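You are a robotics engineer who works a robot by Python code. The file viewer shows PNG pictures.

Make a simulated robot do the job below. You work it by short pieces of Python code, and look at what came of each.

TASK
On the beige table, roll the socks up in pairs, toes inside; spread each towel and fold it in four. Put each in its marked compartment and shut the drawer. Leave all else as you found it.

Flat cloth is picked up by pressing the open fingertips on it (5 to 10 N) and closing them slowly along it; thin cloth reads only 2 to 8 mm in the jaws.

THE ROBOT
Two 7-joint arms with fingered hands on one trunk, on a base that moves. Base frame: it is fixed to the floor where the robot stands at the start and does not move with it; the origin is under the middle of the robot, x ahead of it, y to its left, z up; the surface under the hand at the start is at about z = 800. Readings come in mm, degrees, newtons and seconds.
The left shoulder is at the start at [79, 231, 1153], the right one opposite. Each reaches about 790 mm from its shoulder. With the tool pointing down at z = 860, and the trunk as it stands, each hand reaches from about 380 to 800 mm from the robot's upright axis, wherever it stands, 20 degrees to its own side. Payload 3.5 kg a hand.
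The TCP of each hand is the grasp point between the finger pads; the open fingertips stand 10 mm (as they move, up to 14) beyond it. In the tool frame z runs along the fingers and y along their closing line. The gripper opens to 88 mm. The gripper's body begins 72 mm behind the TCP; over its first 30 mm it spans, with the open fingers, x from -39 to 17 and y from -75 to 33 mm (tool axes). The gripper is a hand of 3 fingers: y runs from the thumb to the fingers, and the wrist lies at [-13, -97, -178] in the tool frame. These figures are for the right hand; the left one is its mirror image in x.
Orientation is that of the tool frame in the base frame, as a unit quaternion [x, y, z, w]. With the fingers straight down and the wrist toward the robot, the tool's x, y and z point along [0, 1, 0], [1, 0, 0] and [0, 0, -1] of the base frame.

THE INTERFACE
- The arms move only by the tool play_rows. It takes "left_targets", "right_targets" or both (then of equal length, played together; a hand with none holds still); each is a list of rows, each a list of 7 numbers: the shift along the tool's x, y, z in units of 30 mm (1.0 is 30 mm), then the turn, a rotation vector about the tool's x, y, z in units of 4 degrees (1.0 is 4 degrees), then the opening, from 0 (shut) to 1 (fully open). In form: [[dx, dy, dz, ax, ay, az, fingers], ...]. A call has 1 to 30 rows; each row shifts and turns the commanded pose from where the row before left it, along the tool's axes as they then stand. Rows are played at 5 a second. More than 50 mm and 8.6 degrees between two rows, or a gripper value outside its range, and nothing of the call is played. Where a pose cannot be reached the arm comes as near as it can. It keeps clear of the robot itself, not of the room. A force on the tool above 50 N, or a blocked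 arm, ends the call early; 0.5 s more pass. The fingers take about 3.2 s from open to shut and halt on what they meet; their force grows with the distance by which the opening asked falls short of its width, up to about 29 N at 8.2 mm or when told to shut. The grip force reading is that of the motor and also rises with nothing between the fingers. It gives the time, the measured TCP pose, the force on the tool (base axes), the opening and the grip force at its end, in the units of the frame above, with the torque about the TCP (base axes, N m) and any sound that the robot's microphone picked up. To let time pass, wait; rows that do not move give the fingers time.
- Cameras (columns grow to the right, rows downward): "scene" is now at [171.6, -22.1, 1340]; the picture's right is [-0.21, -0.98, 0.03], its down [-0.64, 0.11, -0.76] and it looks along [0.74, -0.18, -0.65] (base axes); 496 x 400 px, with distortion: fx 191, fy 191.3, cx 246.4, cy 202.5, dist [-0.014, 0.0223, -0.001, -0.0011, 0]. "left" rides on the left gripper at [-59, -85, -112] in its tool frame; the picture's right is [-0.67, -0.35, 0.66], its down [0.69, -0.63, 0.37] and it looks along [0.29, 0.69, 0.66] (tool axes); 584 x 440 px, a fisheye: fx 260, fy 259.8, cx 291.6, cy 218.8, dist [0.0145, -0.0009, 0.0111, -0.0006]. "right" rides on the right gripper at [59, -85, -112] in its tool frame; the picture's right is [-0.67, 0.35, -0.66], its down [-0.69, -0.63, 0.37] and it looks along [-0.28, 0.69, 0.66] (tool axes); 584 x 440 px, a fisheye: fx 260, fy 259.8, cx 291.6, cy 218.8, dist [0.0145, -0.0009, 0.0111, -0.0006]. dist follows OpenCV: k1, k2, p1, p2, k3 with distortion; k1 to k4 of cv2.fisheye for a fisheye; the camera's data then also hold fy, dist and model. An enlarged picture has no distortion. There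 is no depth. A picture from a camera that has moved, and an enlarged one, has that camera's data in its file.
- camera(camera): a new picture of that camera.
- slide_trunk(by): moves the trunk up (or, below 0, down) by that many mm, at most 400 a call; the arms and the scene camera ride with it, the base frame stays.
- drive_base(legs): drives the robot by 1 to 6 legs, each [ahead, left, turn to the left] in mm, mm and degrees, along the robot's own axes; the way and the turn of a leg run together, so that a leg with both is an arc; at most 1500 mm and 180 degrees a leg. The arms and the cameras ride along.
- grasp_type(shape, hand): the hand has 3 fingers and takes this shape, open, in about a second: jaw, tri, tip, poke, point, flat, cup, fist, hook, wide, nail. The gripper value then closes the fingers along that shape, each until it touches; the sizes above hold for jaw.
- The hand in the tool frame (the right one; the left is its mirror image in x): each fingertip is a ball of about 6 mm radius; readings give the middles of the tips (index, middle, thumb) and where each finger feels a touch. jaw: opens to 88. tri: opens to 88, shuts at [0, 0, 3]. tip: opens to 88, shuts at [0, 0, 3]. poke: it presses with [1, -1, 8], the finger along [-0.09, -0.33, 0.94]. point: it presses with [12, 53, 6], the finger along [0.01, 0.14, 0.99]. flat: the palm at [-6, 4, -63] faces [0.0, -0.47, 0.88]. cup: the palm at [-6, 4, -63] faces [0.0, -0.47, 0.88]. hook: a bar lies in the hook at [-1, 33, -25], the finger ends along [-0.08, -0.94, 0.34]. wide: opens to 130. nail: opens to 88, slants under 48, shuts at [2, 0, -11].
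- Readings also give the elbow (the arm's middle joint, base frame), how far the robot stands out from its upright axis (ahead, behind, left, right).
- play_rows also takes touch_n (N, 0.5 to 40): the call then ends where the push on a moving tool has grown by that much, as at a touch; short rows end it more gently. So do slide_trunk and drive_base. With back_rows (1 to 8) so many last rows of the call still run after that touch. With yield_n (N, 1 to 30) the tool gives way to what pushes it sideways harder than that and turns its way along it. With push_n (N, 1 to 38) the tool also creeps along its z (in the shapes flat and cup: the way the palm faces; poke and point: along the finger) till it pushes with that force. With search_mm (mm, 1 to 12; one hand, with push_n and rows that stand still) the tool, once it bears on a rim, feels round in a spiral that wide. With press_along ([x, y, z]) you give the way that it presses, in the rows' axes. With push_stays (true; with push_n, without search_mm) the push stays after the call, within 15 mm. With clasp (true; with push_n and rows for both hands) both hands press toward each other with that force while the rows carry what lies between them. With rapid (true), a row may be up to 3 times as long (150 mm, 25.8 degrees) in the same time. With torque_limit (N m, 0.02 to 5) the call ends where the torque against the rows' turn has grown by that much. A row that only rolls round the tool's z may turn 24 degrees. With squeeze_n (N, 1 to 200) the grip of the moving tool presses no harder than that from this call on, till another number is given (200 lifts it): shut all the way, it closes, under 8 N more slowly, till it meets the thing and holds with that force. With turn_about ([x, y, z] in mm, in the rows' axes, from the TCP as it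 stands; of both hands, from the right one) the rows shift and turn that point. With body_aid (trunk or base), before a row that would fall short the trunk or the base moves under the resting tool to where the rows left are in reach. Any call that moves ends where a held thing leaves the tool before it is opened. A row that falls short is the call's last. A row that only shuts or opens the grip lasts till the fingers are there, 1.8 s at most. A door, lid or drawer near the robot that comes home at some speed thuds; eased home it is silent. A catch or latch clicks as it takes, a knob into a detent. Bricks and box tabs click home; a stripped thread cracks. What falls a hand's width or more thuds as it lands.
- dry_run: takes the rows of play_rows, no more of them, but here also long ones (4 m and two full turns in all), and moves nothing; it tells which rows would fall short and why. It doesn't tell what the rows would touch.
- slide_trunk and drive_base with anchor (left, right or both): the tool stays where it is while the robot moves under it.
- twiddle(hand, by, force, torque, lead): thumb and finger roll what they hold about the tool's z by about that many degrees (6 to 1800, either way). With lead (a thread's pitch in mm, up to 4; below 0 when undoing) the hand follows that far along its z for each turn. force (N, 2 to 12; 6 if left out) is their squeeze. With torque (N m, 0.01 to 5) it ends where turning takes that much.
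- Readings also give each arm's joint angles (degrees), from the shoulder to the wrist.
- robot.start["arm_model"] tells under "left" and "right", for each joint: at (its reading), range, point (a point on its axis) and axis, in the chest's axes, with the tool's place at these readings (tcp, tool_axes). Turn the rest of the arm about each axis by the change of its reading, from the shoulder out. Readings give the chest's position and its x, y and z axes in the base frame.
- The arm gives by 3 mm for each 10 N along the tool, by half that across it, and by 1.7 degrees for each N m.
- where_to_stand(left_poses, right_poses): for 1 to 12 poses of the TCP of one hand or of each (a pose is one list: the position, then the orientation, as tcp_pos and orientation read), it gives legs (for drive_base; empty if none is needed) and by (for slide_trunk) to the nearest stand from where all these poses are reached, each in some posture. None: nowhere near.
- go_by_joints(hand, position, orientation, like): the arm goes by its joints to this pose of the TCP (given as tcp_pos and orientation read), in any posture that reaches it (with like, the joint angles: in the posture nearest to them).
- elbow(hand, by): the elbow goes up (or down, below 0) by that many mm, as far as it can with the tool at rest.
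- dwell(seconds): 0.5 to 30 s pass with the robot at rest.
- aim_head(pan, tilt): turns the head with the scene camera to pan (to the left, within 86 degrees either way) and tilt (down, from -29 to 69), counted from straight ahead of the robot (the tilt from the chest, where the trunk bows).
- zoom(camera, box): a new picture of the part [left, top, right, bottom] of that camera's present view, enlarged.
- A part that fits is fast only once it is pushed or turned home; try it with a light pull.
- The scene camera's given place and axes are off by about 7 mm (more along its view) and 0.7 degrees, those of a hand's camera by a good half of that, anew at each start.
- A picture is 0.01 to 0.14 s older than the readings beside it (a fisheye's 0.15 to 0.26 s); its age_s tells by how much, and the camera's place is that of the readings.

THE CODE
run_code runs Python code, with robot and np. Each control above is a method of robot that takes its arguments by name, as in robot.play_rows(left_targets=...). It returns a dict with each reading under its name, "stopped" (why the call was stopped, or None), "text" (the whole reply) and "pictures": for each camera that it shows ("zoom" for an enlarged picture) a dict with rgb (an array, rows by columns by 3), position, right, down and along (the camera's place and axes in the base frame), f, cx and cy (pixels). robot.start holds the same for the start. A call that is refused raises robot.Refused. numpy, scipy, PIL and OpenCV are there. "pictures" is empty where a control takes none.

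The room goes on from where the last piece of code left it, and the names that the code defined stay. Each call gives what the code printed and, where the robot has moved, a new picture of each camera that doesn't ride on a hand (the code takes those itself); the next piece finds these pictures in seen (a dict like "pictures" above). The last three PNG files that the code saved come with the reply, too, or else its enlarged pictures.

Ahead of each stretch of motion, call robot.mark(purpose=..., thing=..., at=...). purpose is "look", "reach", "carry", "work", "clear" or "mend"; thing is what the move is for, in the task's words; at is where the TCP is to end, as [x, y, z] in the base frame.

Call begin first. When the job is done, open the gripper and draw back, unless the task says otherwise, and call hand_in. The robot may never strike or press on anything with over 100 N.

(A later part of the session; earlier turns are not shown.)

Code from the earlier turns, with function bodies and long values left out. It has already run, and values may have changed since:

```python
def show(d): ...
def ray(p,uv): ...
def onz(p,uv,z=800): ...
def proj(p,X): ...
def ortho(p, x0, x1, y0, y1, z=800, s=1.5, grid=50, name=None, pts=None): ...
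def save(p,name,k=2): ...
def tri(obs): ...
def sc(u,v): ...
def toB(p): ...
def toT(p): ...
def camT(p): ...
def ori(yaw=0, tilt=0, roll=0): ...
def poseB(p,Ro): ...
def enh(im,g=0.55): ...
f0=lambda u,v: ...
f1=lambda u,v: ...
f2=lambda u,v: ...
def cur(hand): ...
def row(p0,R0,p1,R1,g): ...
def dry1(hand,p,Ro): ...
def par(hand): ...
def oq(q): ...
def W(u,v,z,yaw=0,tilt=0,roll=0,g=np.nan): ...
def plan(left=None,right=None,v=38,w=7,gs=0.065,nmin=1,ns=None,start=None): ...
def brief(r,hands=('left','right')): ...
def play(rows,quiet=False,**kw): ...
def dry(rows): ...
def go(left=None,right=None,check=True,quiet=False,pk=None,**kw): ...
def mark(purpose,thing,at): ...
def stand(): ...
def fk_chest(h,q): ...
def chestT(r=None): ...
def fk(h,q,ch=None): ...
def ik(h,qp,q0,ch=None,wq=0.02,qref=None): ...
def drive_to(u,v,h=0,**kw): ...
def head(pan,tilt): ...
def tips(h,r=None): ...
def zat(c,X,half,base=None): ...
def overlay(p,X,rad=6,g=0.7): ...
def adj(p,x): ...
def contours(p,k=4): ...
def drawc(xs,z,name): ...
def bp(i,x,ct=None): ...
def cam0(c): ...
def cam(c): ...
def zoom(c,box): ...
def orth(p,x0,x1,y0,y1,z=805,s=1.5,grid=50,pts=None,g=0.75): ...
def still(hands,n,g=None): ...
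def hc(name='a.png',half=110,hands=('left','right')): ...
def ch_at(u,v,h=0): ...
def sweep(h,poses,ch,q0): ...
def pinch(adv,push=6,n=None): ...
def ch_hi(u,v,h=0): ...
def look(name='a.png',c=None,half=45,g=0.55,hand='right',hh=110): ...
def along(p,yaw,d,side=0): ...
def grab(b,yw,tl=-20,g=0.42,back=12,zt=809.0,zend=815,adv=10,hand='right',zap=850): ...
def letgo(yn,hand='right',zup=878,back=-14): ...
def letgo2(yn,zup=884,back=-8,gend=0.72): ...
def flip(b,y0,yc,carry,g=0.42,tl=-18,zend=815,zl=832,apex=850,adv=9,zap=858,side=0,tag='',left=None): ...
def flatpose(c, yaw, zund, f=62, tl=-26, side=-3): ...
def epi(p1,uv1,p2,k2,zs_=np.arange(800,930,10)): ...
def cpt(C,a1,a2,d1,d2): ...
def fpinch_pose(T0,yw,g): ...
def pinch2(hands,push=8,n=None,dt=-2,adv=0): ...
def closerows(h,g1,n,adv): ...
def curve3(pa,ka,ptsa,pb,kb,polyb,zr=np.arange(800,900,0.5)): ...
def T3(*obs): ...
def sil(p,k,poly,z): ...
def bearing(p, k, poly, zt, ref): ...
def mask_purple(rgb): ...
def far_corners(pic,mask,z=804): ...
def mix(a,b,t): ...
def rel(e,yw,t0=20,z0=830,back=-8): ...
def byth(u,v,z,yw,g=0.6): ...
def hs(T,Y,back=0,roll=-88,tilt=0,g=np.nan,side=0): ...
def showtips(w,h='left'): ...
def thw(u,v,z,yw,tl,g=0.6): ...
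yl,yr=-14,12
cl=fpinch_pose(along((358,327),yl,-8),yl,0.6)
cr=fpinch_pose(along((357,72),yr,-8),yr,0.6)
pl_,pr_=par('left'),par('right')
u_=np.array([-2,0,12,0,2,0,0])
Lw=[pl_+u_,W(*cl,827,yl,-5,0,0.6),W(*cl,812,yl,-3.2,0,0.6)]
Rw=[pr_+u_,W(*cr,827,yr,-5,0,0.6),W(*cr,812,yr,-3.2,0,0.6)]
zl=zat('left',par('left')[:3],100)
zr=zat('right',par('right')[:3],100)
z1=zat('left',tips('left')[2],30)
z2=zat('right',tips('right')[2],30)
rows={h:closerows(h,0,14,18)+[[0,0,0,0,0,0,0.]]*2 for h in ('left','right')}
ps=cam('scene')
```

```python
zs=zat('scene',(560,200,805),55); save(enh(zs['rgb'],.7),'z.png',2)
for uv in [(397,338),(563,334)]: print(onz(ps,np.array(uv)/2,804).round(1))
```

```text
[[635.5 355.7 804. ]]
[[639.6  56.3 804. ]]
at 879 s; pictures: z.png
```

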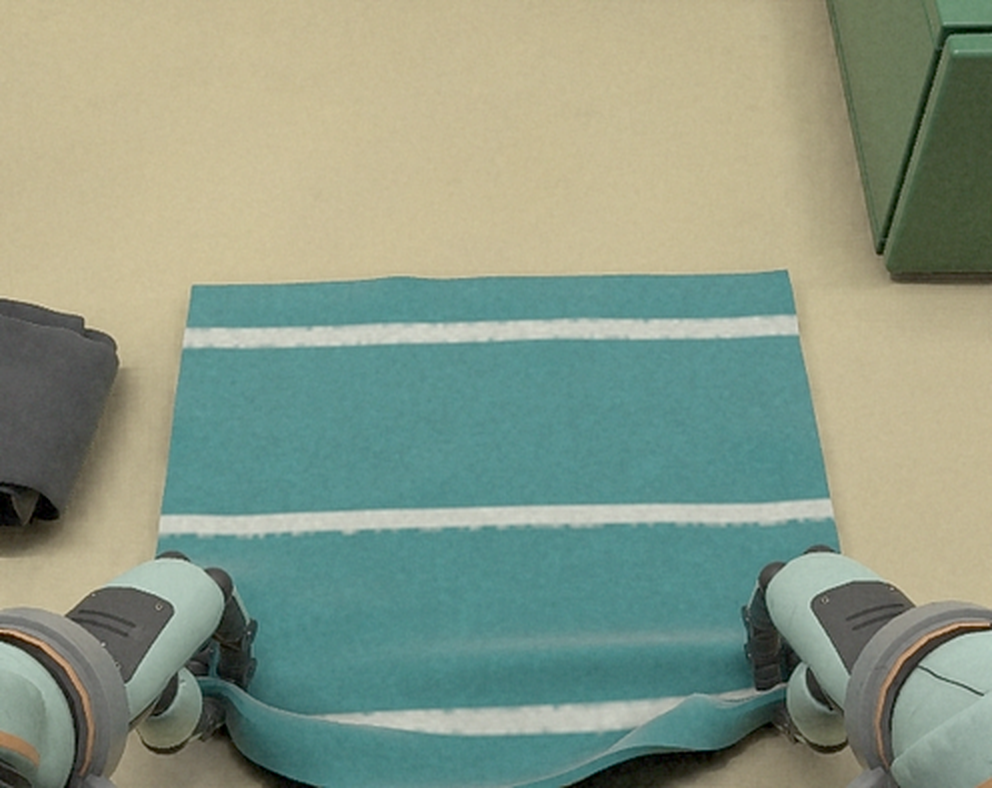

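```python
an=0.8
eL=np.array([576.,322.]); eR=np.array([579.,84.])
Lw=[W(415,318,860,-14,-2,0),W(488,320,906,-14,4,0),W(548,321,884,-14,14,0),W(*eL,838,-14,20,0)]
Rw=[W(415,81,860,12,-2,0),W(490,82,906,12,4,0),W(551,83,884,12,14,0),W(*eR,838,12,20,0)]
print(dry(plan(left=Lw+rel(eL,-14),right=Rw+rel(eR,12),v=30,gs=0.2)))
mark('work','teal towel: first fold',(*eL,838))
r=go(left=Lw,right=Rw,v=[18,22,22,16])
ps=cam('scene'); save(ps,'s.png',2)
hc('a.png',130)
```

```text
(True, 'every row is in reach')
t=882.6 stop=None
 left [577.6 322.5 833.9 -13.6  20.3  -0.1] F=[-0.8  2.   1.7] w=3.5 gf=29.5 el=[322. 492. 942.]
 right [579.9  82.4 833.8  11.9  20.5  -0.3] F=[-0.3  0.4  0.8] w=3.5 gf=29.4 el=[ 359. -150. 1028.]
  | left joints allow a turn about the tool's z of: [90.0, -110.0]
  | right joints allow a turn about the tool's z of: [90.0, -80.0]
at 883 s; pictures: scene, s.png, a.png
```

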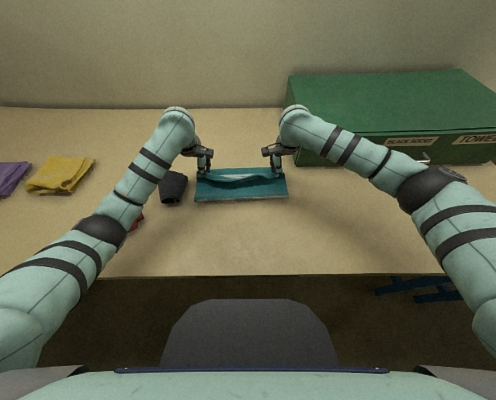

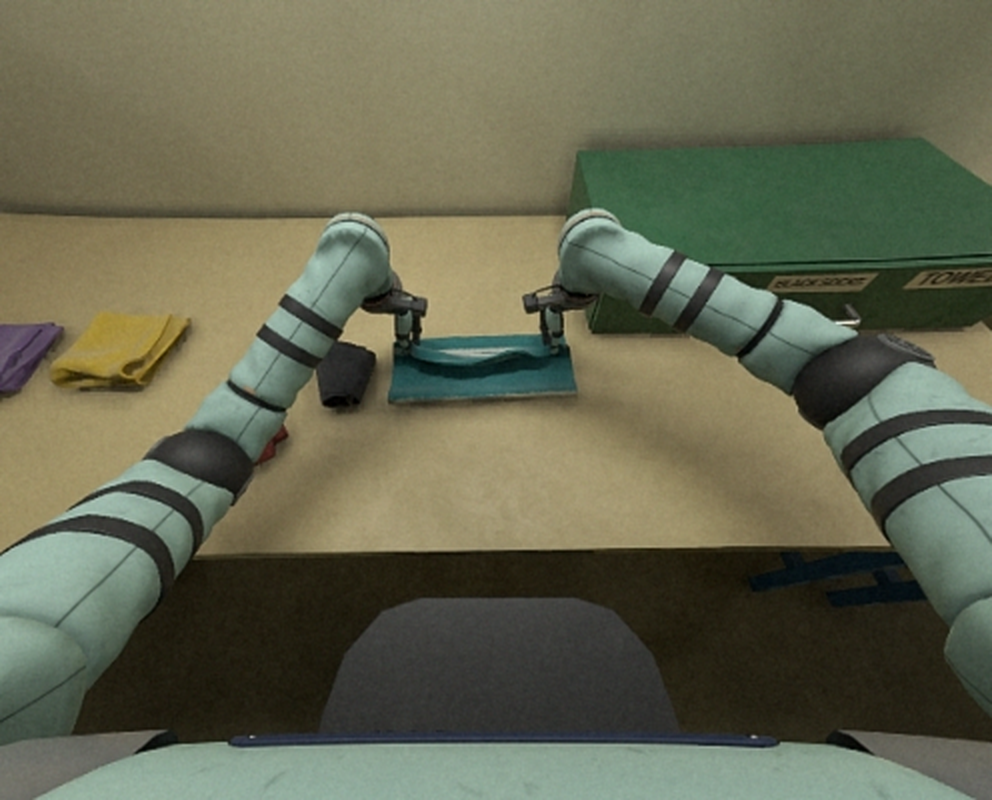

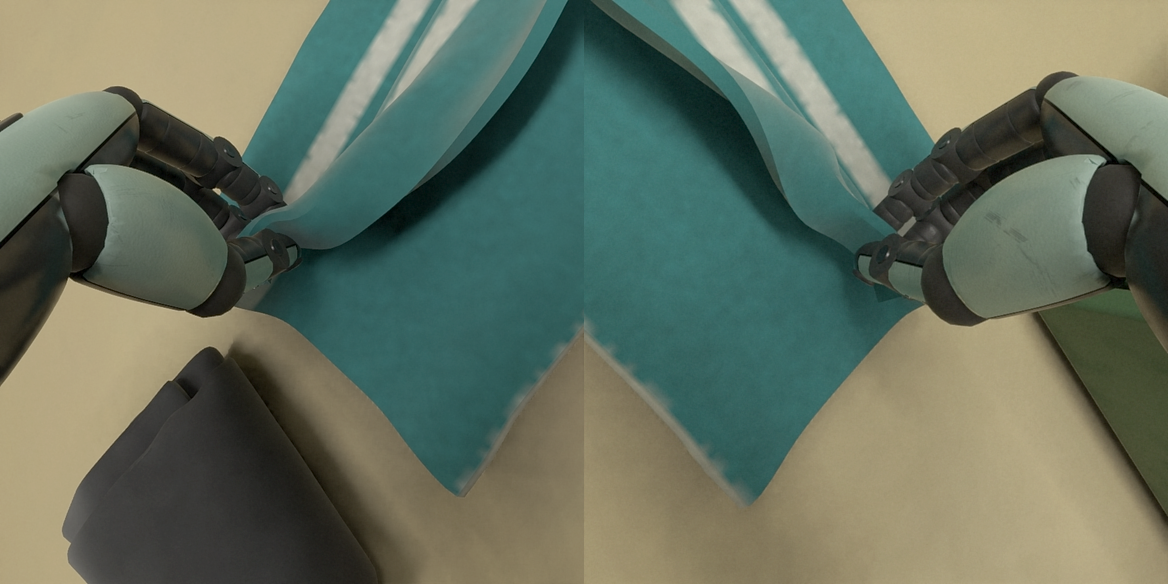

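```python
mark('clear','teal towel',(634,322,870))
r=go(left=rel(eL,-14),right=rel(eR,12),v=10,gs=0.11)
ps=cam('scene'); save(ps,'s.png',2)
zs=zat('scene',(560,200,805),55); save(enh(zs['rgb'],.7),'z.png',2)
hc('a.png',150)
```

```text
t=886.3 stop=None
 left [633.4 322.9 869.7 -14.3   4.2   0.3] F=[-0.1  1.3  0. ] w=60.5 gf=0.0 el=[327. 500. 951.]
 right [637.3  84.3 869.8  11.9   3.8  -0.1] F=[ 0.2 -0.5  1.1] w=58.3 gf=0.1 el=[ 358. -155. 1031.]
  | left joints allow a turn about the tool's z of: [90.0, -110.0]
  | right joints allow a turn about the tool's z of: [90.0, -80.0]
at 886 s; pictures: scene, s.png, z.png, a.png
```

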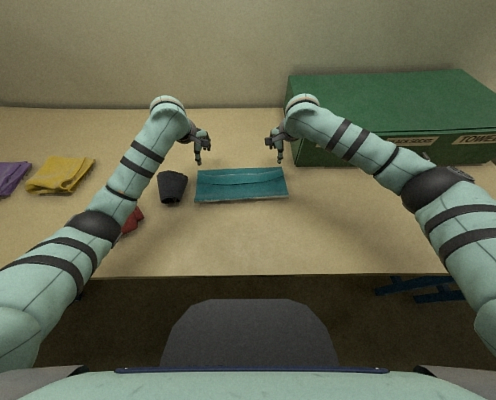

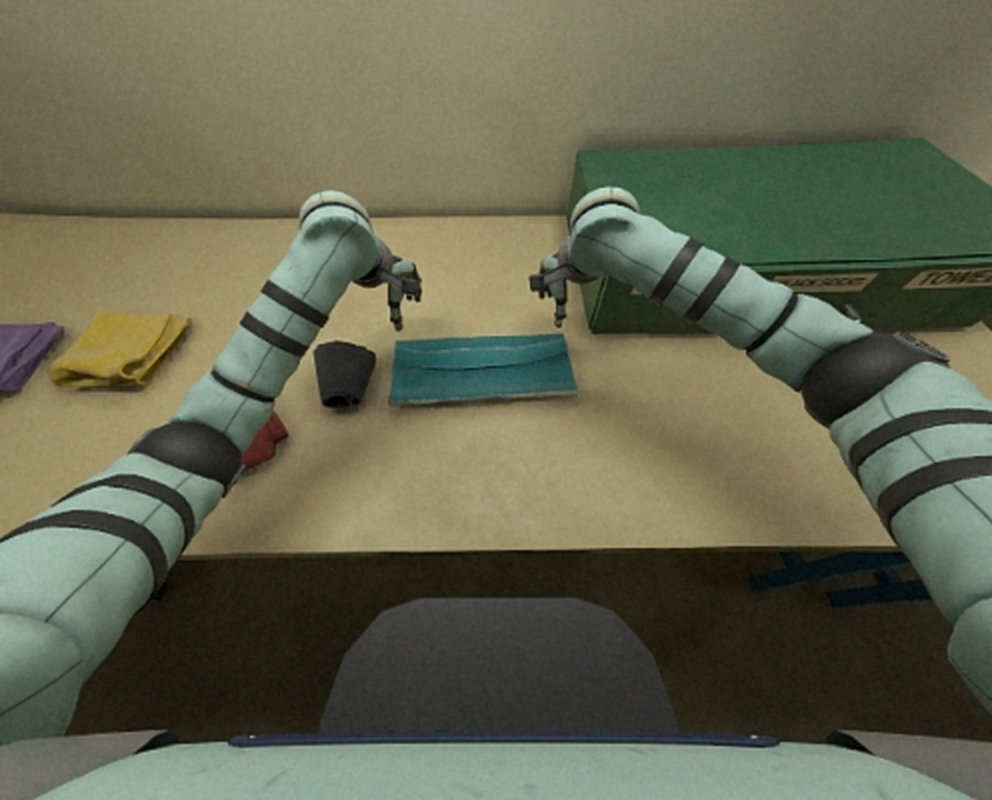

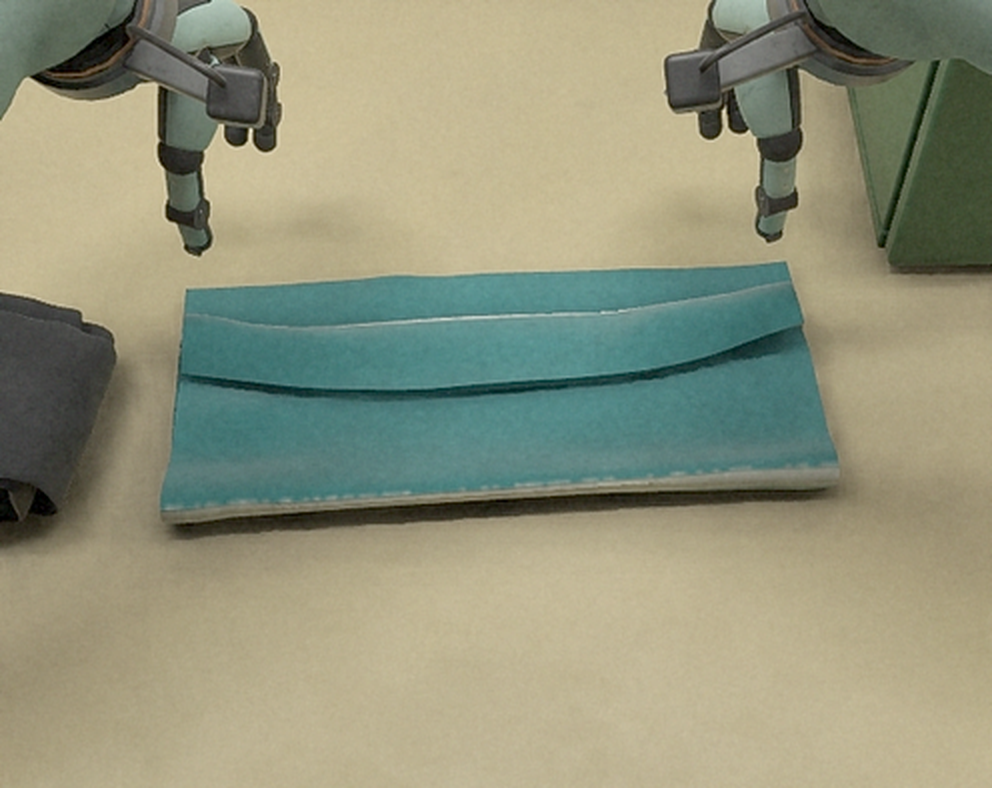

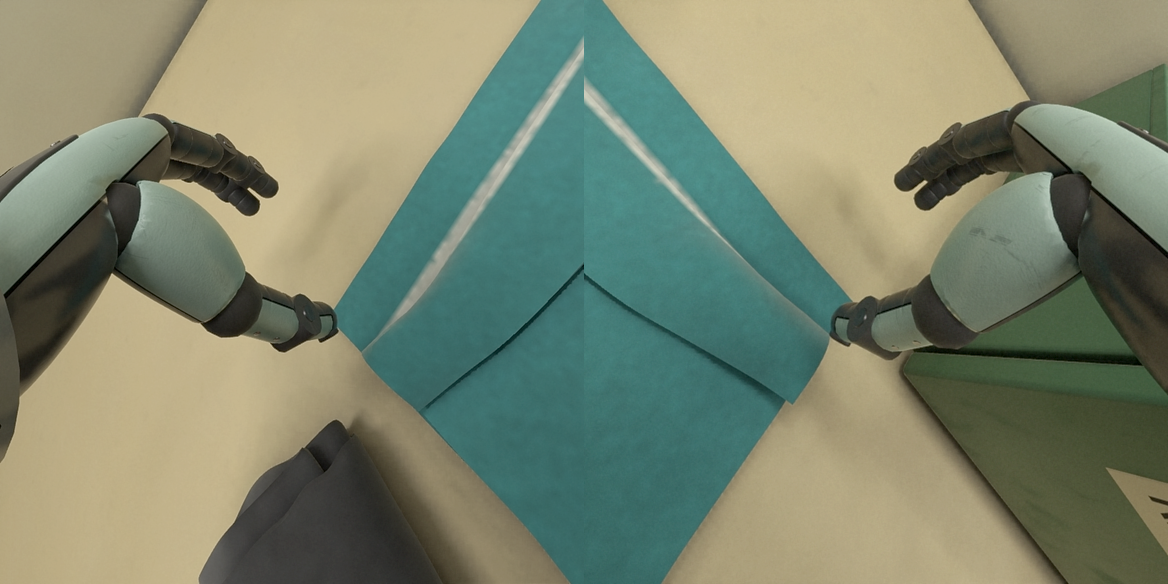

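```python
zl=zat('left',(560,280,815),110); zr=zat('right',(560,120,815),110)
save(enh(zl['rgb'],.7),'l.png',1.5); save(enh(zr['rgb'],.7),'r.png',1.5)
for X in [(545,280,820),(545,120,820)]: print(proj(zs,X)*2,proj(zl,X)*1.5,proj(zr,X)*1.5)
```

```text
[[324.1 403.4]] [[395.5 235. ]] [[   3.9 -244.6]]
[[676.2 398.4]] [[ 762.9 -197.4]] [[487.1 252.6]]
at 886 s; pictures: l.png, r.png
```

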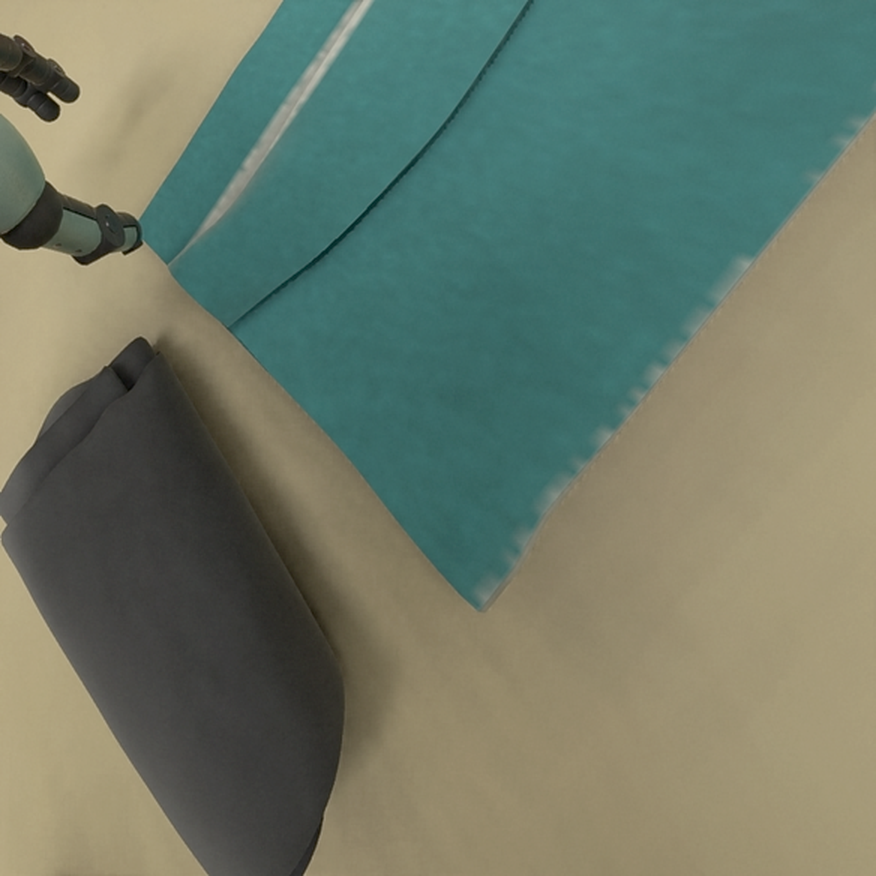

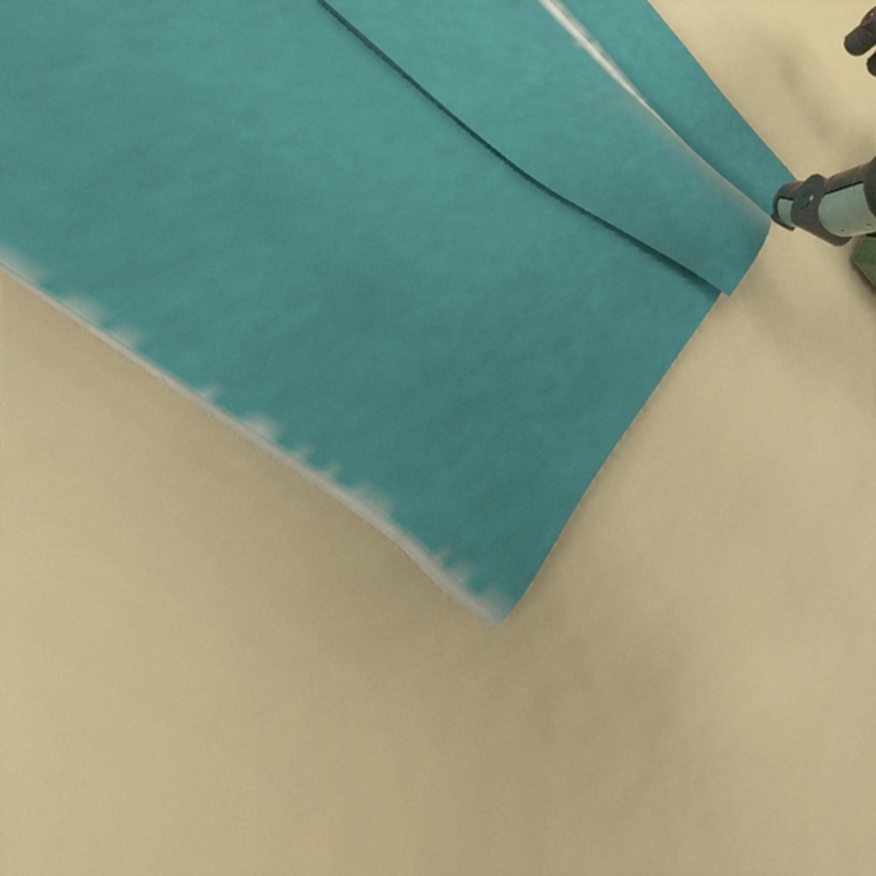

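```python
hem=[(181,371),(240,378),(300,385),(380,390),(460,388),(540,382),(620,374),(680,362),(740,344),(803,326)]
a=curve3(zl,1.5,[(228,327),(320,255),(400,175),(470,90),(530,0)],zs,2,hem,zr=np.arange(800,860,.25))
b=curve3(zr,1.5,[(728,294),(640,242),(540,183),(430,95),(322,0)],zs,2,hem,zr=np.arange(800,860,.25))
T3((zs,2,(162,515)),(zl,1.5,(482,608)));T3((zs,2,(838,470)),(zr,1.5,(500,622)))
T3((zs,2,(186,315)),(zl,1.5,(170,266)));T3((zs,2,(791,283)),(zr,1.5,(771,222)))
print(onz(zs,np.array([(187,290),(787,263)])/2,805))
```

```text
(228, 327) [564.9 347.  820. ] 0.7
(320, 255) [557.  301.4 820.5] 0.7
(400, 175) [554.2 261.6 818.2] 0.4
(470, 90) [554.3 225.  818. ] 0.4
(530, 0) [557.4 189.3 816.8] 0.1
(728, 294) [581.2  56.  829.2] 8.7
(640, 242) [573.  91. 823.] 0.4
(540, 183) [564.3 127.3 819. ] 0.4
(430, 95) [559.3 168.2 816.8] 0.5
(322, 0) [556.2 205.4 816.8] 0.0
[487.1 346.5 818.5] [0. 0.]
[503.8  50.6 822.2] [1.9 1.9]
[594.8 347.4 824.3] [0.6 0.6]
[609.3  60.2 825.9] [1.5 1.5]
[[628.  355.8 805. ]
 [640.3  56.8 805. ]]
at 886 s; pictures: none, as the robot has not moved
```

```python
g=0.85
def sw(v,yw,du): return [thw(536+du,v,842,yw,-14,g),thw(538+du,v,817.5,yw,-16,g),thw(575+du,v,818,yw,-16,g),thw(610+du,v,823,yw,-16,g),thw(640+du,v,826,yw,-14,g),thw(648+du,v,862,yw,-10,g)]
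Lw=sw(292,-12,0); Rw=sw(118,10,9)
print(dry(plan(left=Lw,right=Rw,v=30)))
mark('mend','teal towel: sweep the hem open',Lw[-2])
r=go(left=Lw,right=Rw,v=[24,10,10,10,11,16],gs=0.08)
ps=cam('scene'); save(ps,'s.png',2)
zs=zat('scene',(560,200,805),55); save(enh(zs['rgb'],.7),'z.png',2)
```

```text
(True, 'every row is in reach')
t=890.6 stop=None
 left [689.6 283.3 872.3 -12.  -10.3   0. ] F=[-0.6  0.6  0.3] w=75.5 gf=0.0 el=[336. 479. 956.]
 right [698.4 125.7 871.9  10.1 -10.    0.2] F=[ 0.6 -0.3  0.8] w=74.1 gf=0.0 el=[ 371. -115. 1034.]
  | left joints allow a turn about the tool's z of: [80.0, -90.0]
  | right joints allow a turn about the tool's z of: [70.0, -70.0]
at 891 s; pictures: scene, s.png, z.png
```

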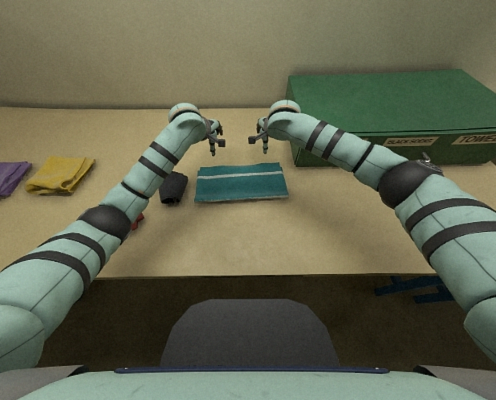

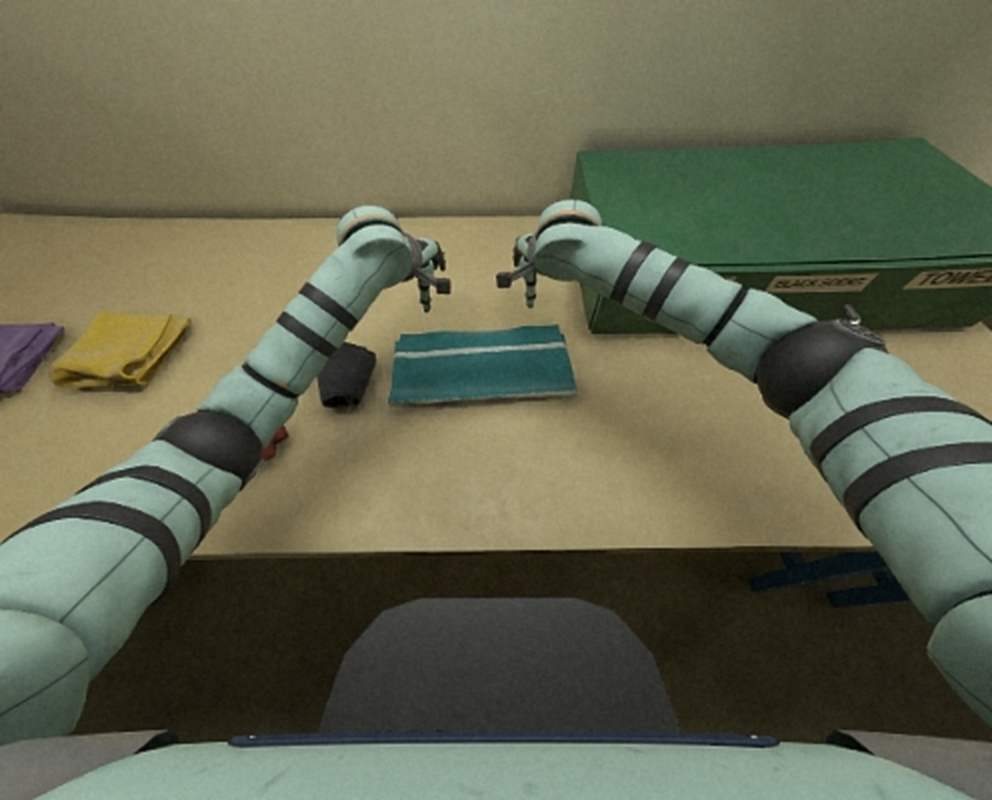

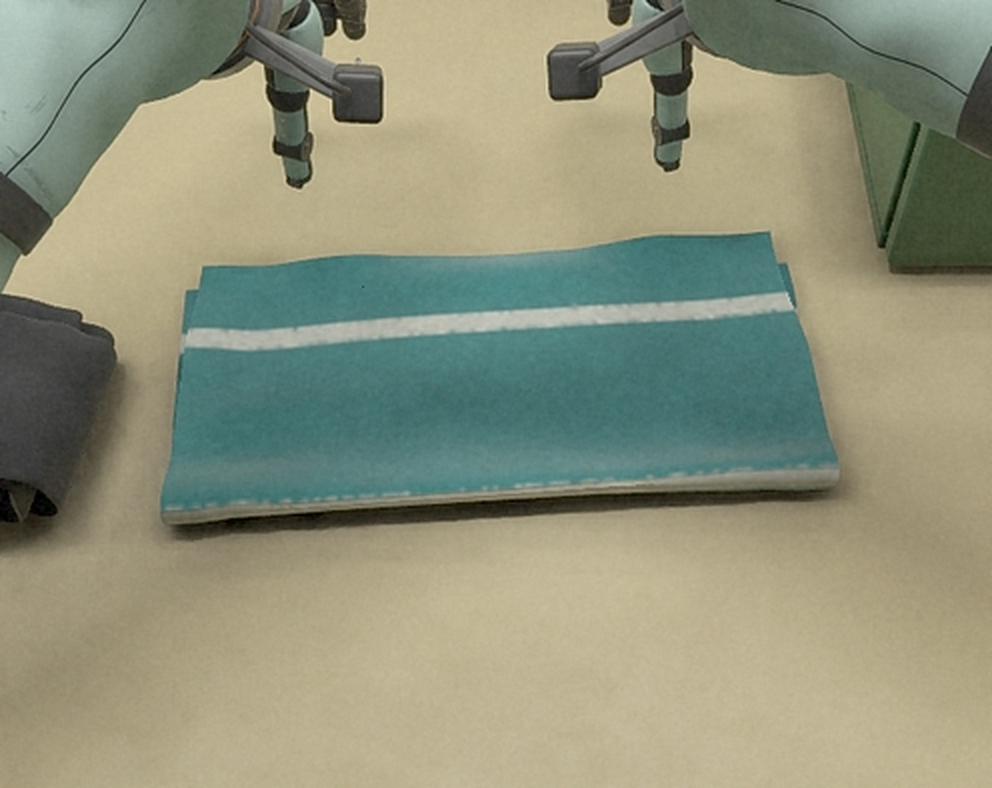

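```python
zl=zat('left',(620,310,810),110); zr=zat('right',(630,90,810),110)
save(enh(zl['rgb'],.7),'l.png',1.5); save(enh(zr['rgb'],.7),'r.png',1.5)
print(onz(zs,np.array([(203,267),(480,255),(771,232)])/2,808))
print(onz(zs,np.array([(187,290),(787,263)])/2,805))
```

```text
[[640.8 348.8 808. ]
 [646.2 210.6 808. ]
 [659.1  63.3 808. ]]
[[628.4 355.9 805. ]
 [640.7  56.8 805. ]]
at 891 s; pictures: l.png, r.png
```

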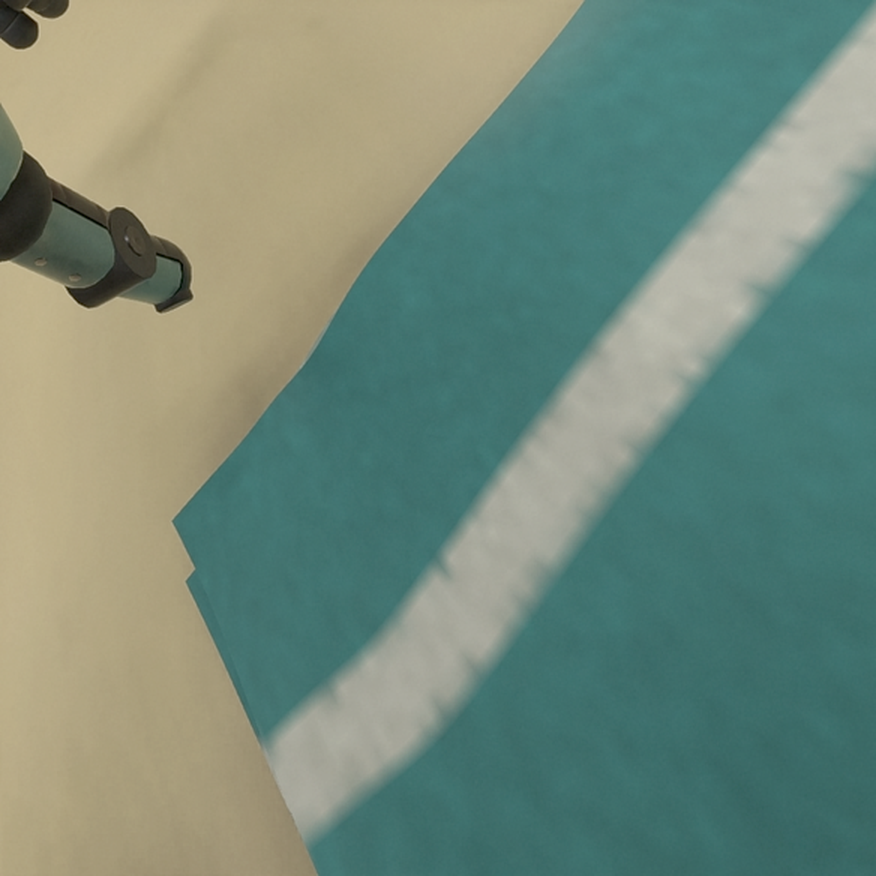

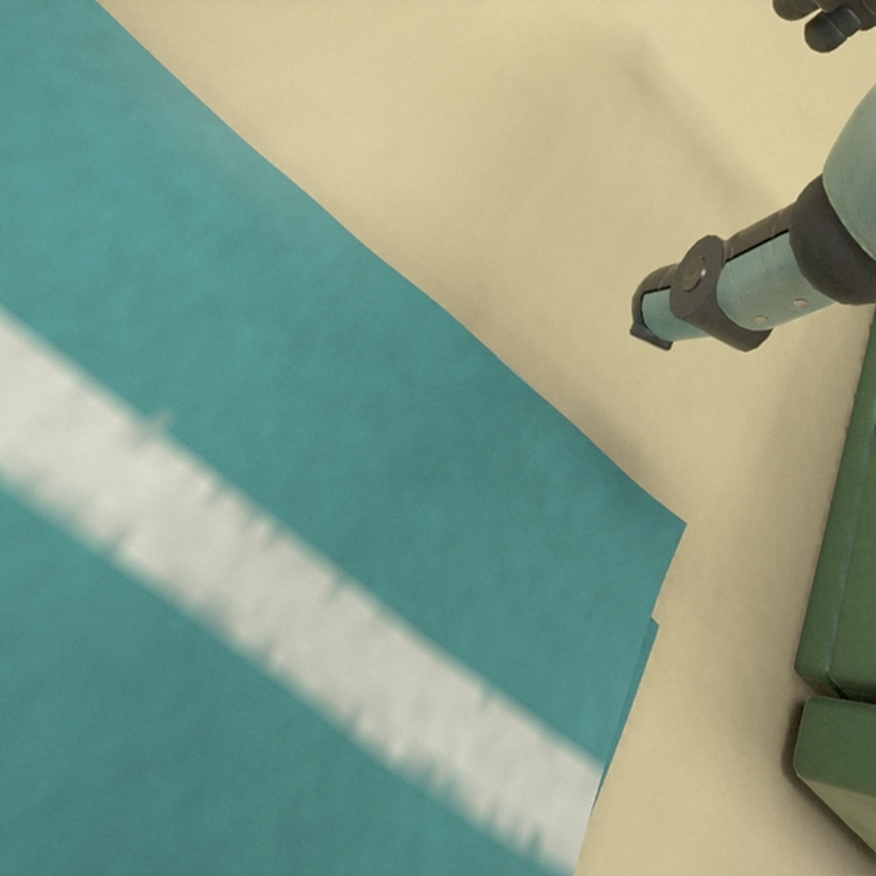

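```python
an=-87.; yw=-87.
E=np.array([565.,352.]); c=fpinch_pose(along(E,yw,-8),yw,0.6); e=np.array([578.,107.])
Lw=[W(610,315,885,-50,-8,0,0.68),W(*c,850,yw,-6.5,0,0.6),W(*c,813,yw,-6.5,0,0.6)]
Rw=[W(600,20,930,14,-10,0,0.7),W(490,-90,940,16,-10,0,0.6),W(470,-120,940,16,-10,0,0.6)]
fold=[W(*along(c,an,35),862,yw,-4,0,0),W(*along(c,an,120),912,yw,6,0,0),W(*along(e,an,-28),890,yw,18,0,0),W(*e,848,yw,26,0,0),W(*along(e,an,60),845,yw,10,0,0.6)]
print(c,dry(plan(left=Lw+fold,right=Rw+[Rw[-1]]*5,v=45,gs=0.3)))
print(onz(zs,np.array([(116,355),(100,420),(55,510)])/2,825))
```

```text
[566.3 327.6] (True, 'every row is in reach')
[[571.3 377.3 825. ]
 [534.2 378.8 825. ]
 [486.6 390.7 825. ]]
at 891 s; pictures: scene
```

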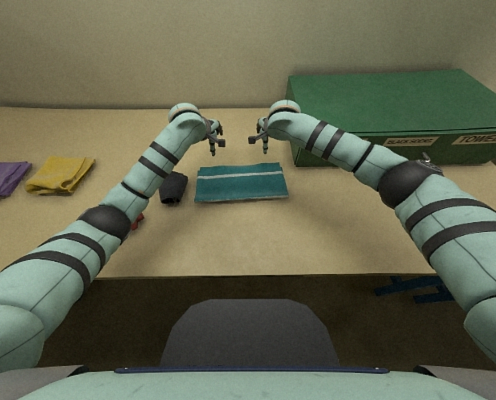

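```python
c=fpinch_pose(along(E,yw,-7),yw,0.6)
Lw=[W(610,312,890,-50,-8,0,0.68),W(*along(c,yw,3),856,yw,-6.5,0,0.6),W(*c,813.5,yw,-6.5,0,0.6)]
Rw=[W(590,45,925,14,-10,0,0.7),W(490,-80,940,16,-10,0,0.6),W(470,-120,940,16,-10,0,0.6)]
mark('reach','teal towel left end',(*c,813))
r=go(left=Lw,right=Rw,v=[32,30,10],quiet=True)
r=play(still(['left'],4),push_n=8)
print(tips('left'))
look('a.png',hand='left',half=40,hh=100)
```

```text
t=895.8 stop=None
 left [566.3 326.6 812.8 -87.   -6.4   0. ] F=[0.5 1.8 6.5] w=51.5 gf=0.1 el=[304. 548. 952.]
  | left_mean force: [0.57, 1.57, 6.61]
  | left_touch: [-, -, [-3.2, -36.6, 8.7]]
  | right_mean force: [-0.09, -0.05, 0.35]
  | left joints allow a turn about the tool's z of: [200.0, -170.0]
[[562.2 293.  813.2]
 [577.8 294.3 813.1]
 [564.3 358.4 807. ]]
at 896 s; pictures: scene, a.png
```

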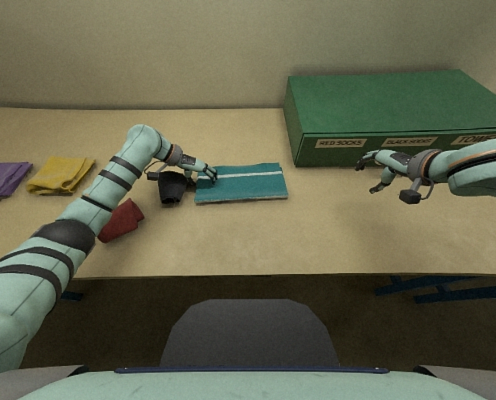

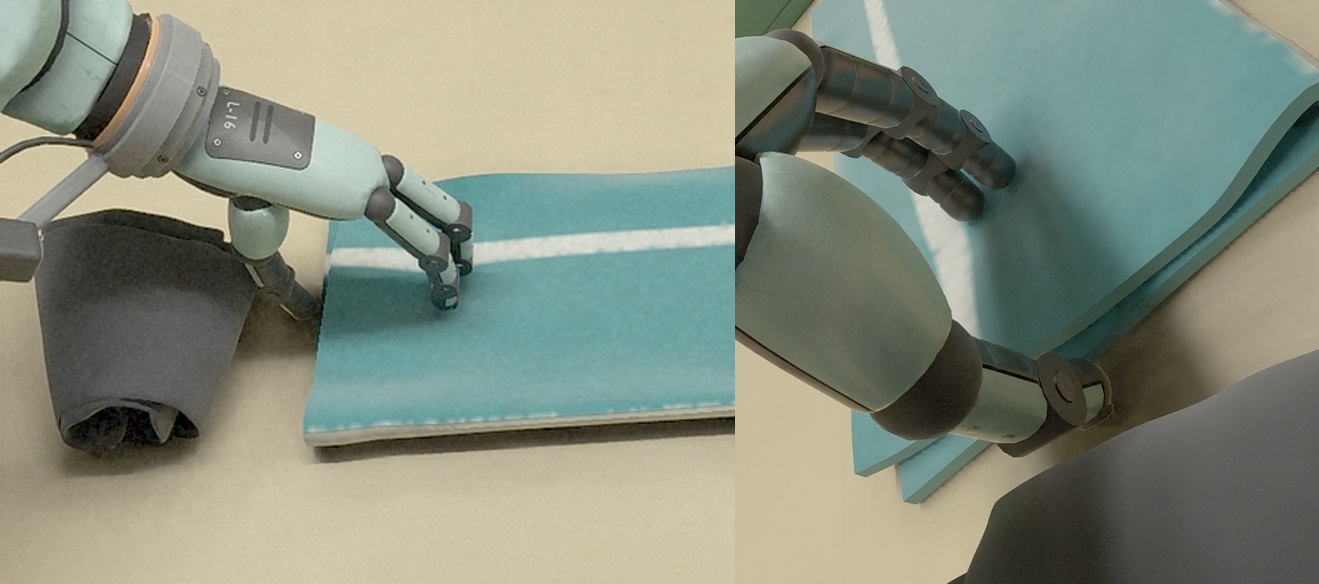

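```python
r=play({'left':closerows('left',0,14,18)+[[0,0,0,0,0,0,0.]]*2},push_n=8)
look('a.png',hand='left',half=45,hh=110)
```

```text
t=899.1 stop=None
 left [566.5 307.3 812.3 -87.   -6.7   0.2] F=[-0.4  3.8  7.4] w=9.2 gf=28.9 el=[308. 537. 950.]
  | left_mean force: [0.02, 3.78, 6.79]
  | right_mean force: [-0.16, 0.12, 0.38]
  | left joints allow a turn about the tool's z of: [200.0, -170.0]
at 899 s; pictures: scene, a.png
```

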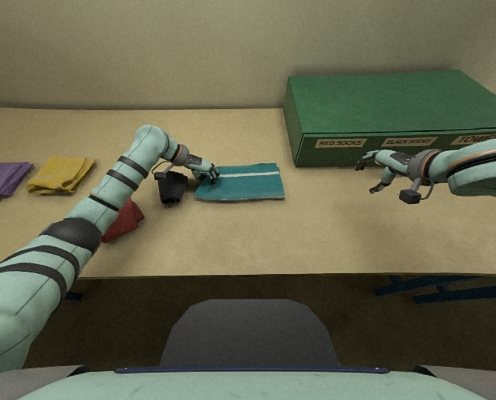

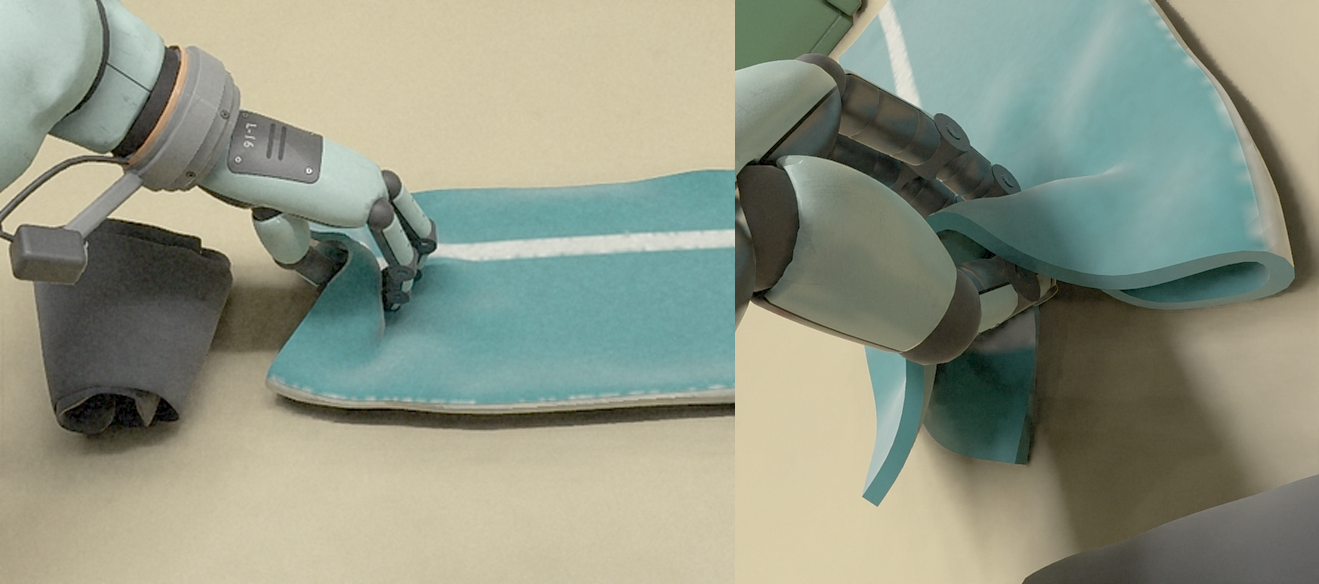

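```python
zs=zat('scene',(570,170,805),50); save(enh(zs['rgb'],.7),'z.png',2)
teal=lambda im:((im[...,1].astype(int)-im[...,0]>18)&(im[...,2].astype(int)-im[...,0]>18))
a,b,P=far_corners(zs,teal,808); print(a,b)
print(P[(-P[:,0]-P[:,1]).argmax()], P[(P[:,0]>540)&(P[:,0]<600),1].min())
```

```text
[595.1 319.8] [605.2  68.2]
[515.6  59.6] 62.14554007845446
at 899 s; pictures: z.png
```

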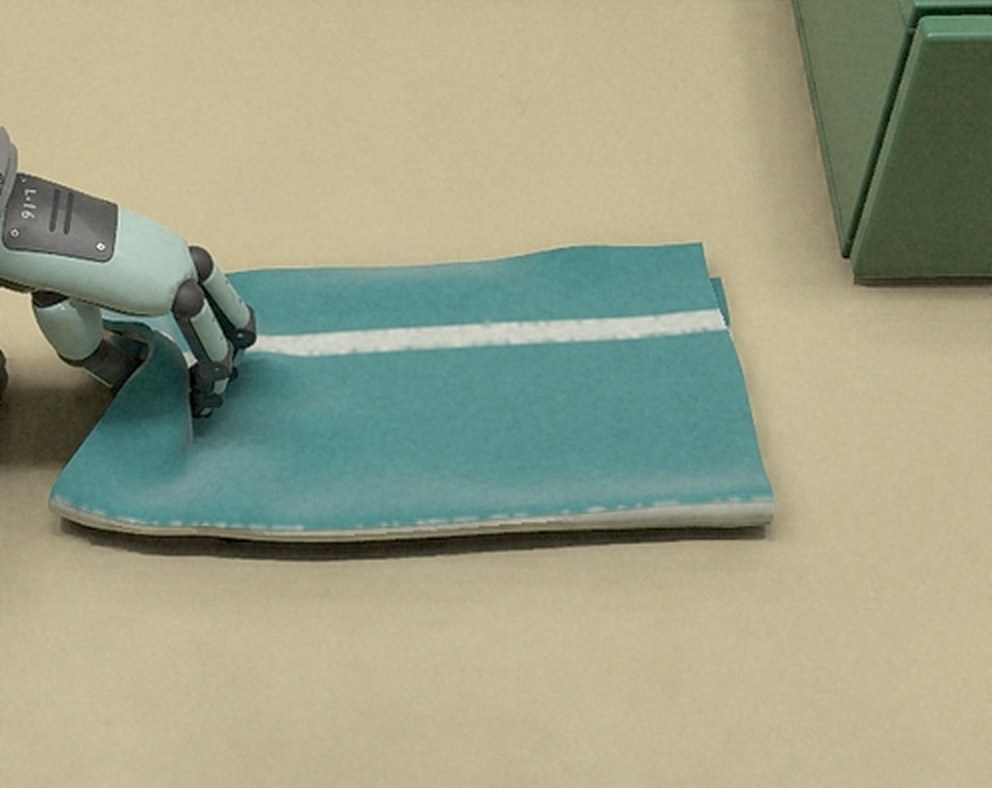

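```python
c=par('left')[:2]; e=np.array([576.,118.])
fold=[W(*along(c,an,18),860,yw,-4,0,0),W(*along(c,an,92),910,yw,6,0,0),W(*along(e,an,-30),892,yw,18,0,0),W(*e,848,yw,26,0,0)]
mark('work','teal towel: second fold',(*e,848))
r=go(left=fold,v=[16,20,20,14])
look('a.png',hand='left',half=45,hh=130)
```

```text
t=903.2 stop=None
 left [576.1 117.7 844.3 -87.   26.1  -0.3] F=[0.9 2.1 2.5] w=4.4 gf=28.9 el=[ 376.  326. 1059.]
  | left joints allow a turn about the tool's z of: [0.0, -110.0]
at 904 s; pictures: scene, a.png
```

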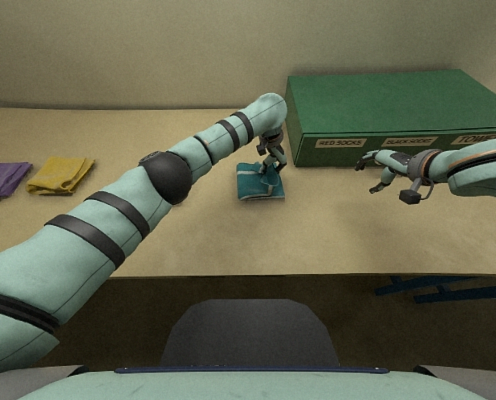

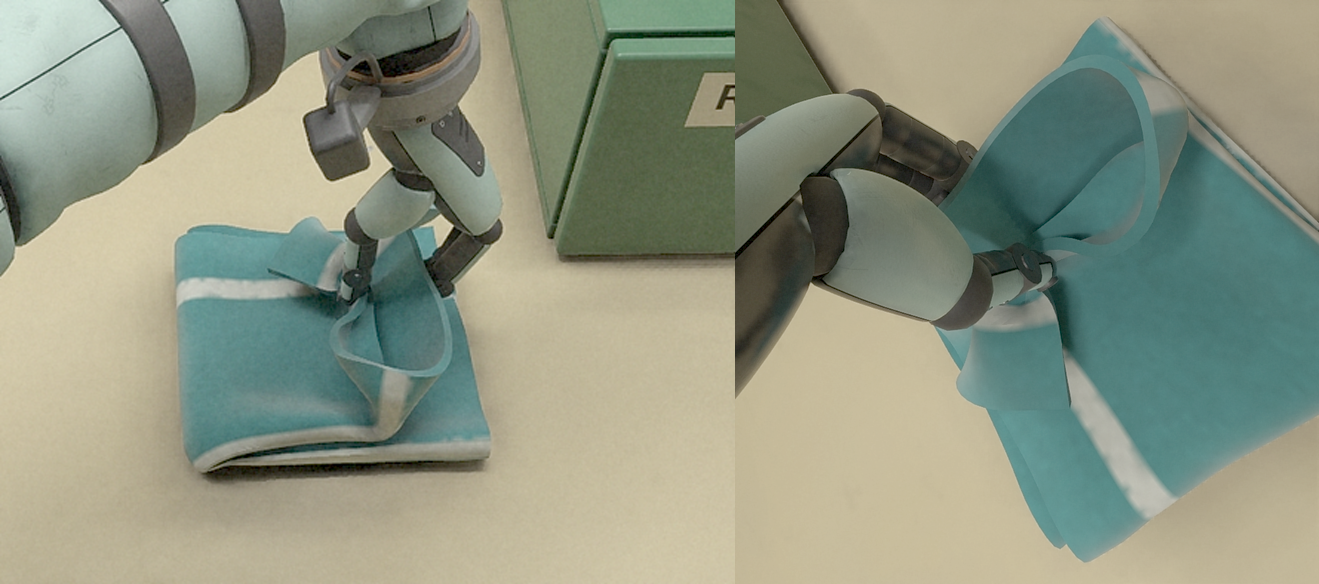

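```python
Lw=[thw(575,146,838,yw,12,0.45),thw(574,150,832,yw,-8,0.8),thw(576,112,832,yw,-12,0.82),thw(578,78,836,yw,-12,0.82),thw(579,60,838,yw,-12,0.82),thw(575,58,880,yw+6,-12,0.75)]
print(dry(plan(left=Lw,v=20,gs=0.11)))
mark('clear','teal towel',Lw[-1])
r=go(left=Lw,v=[10,10,10,11,12,16],gs=0.09)
zs=zat('scene',(570,140,815),40); save(enh(zs['rgb'],.7),'z.png',2)
zl=zat('left',(570,140,815),130); save(enh(zl['rgb'],.7),'l.png',1.5)
```

```text
(True, 'every row is in reach')
t=908.7 stop=None
 left [581.6  22.  889.9 -80.9 -11.9  -0. ] F=[-0.5  2.3  0.4] w=66.2 gf=0.0 el=[ 368.  357. 1013.]
  | left joints allow a turn about the tool's z of: [20.0, -110.0]
at 909 s; pictures: scene, z.png, l.png
```

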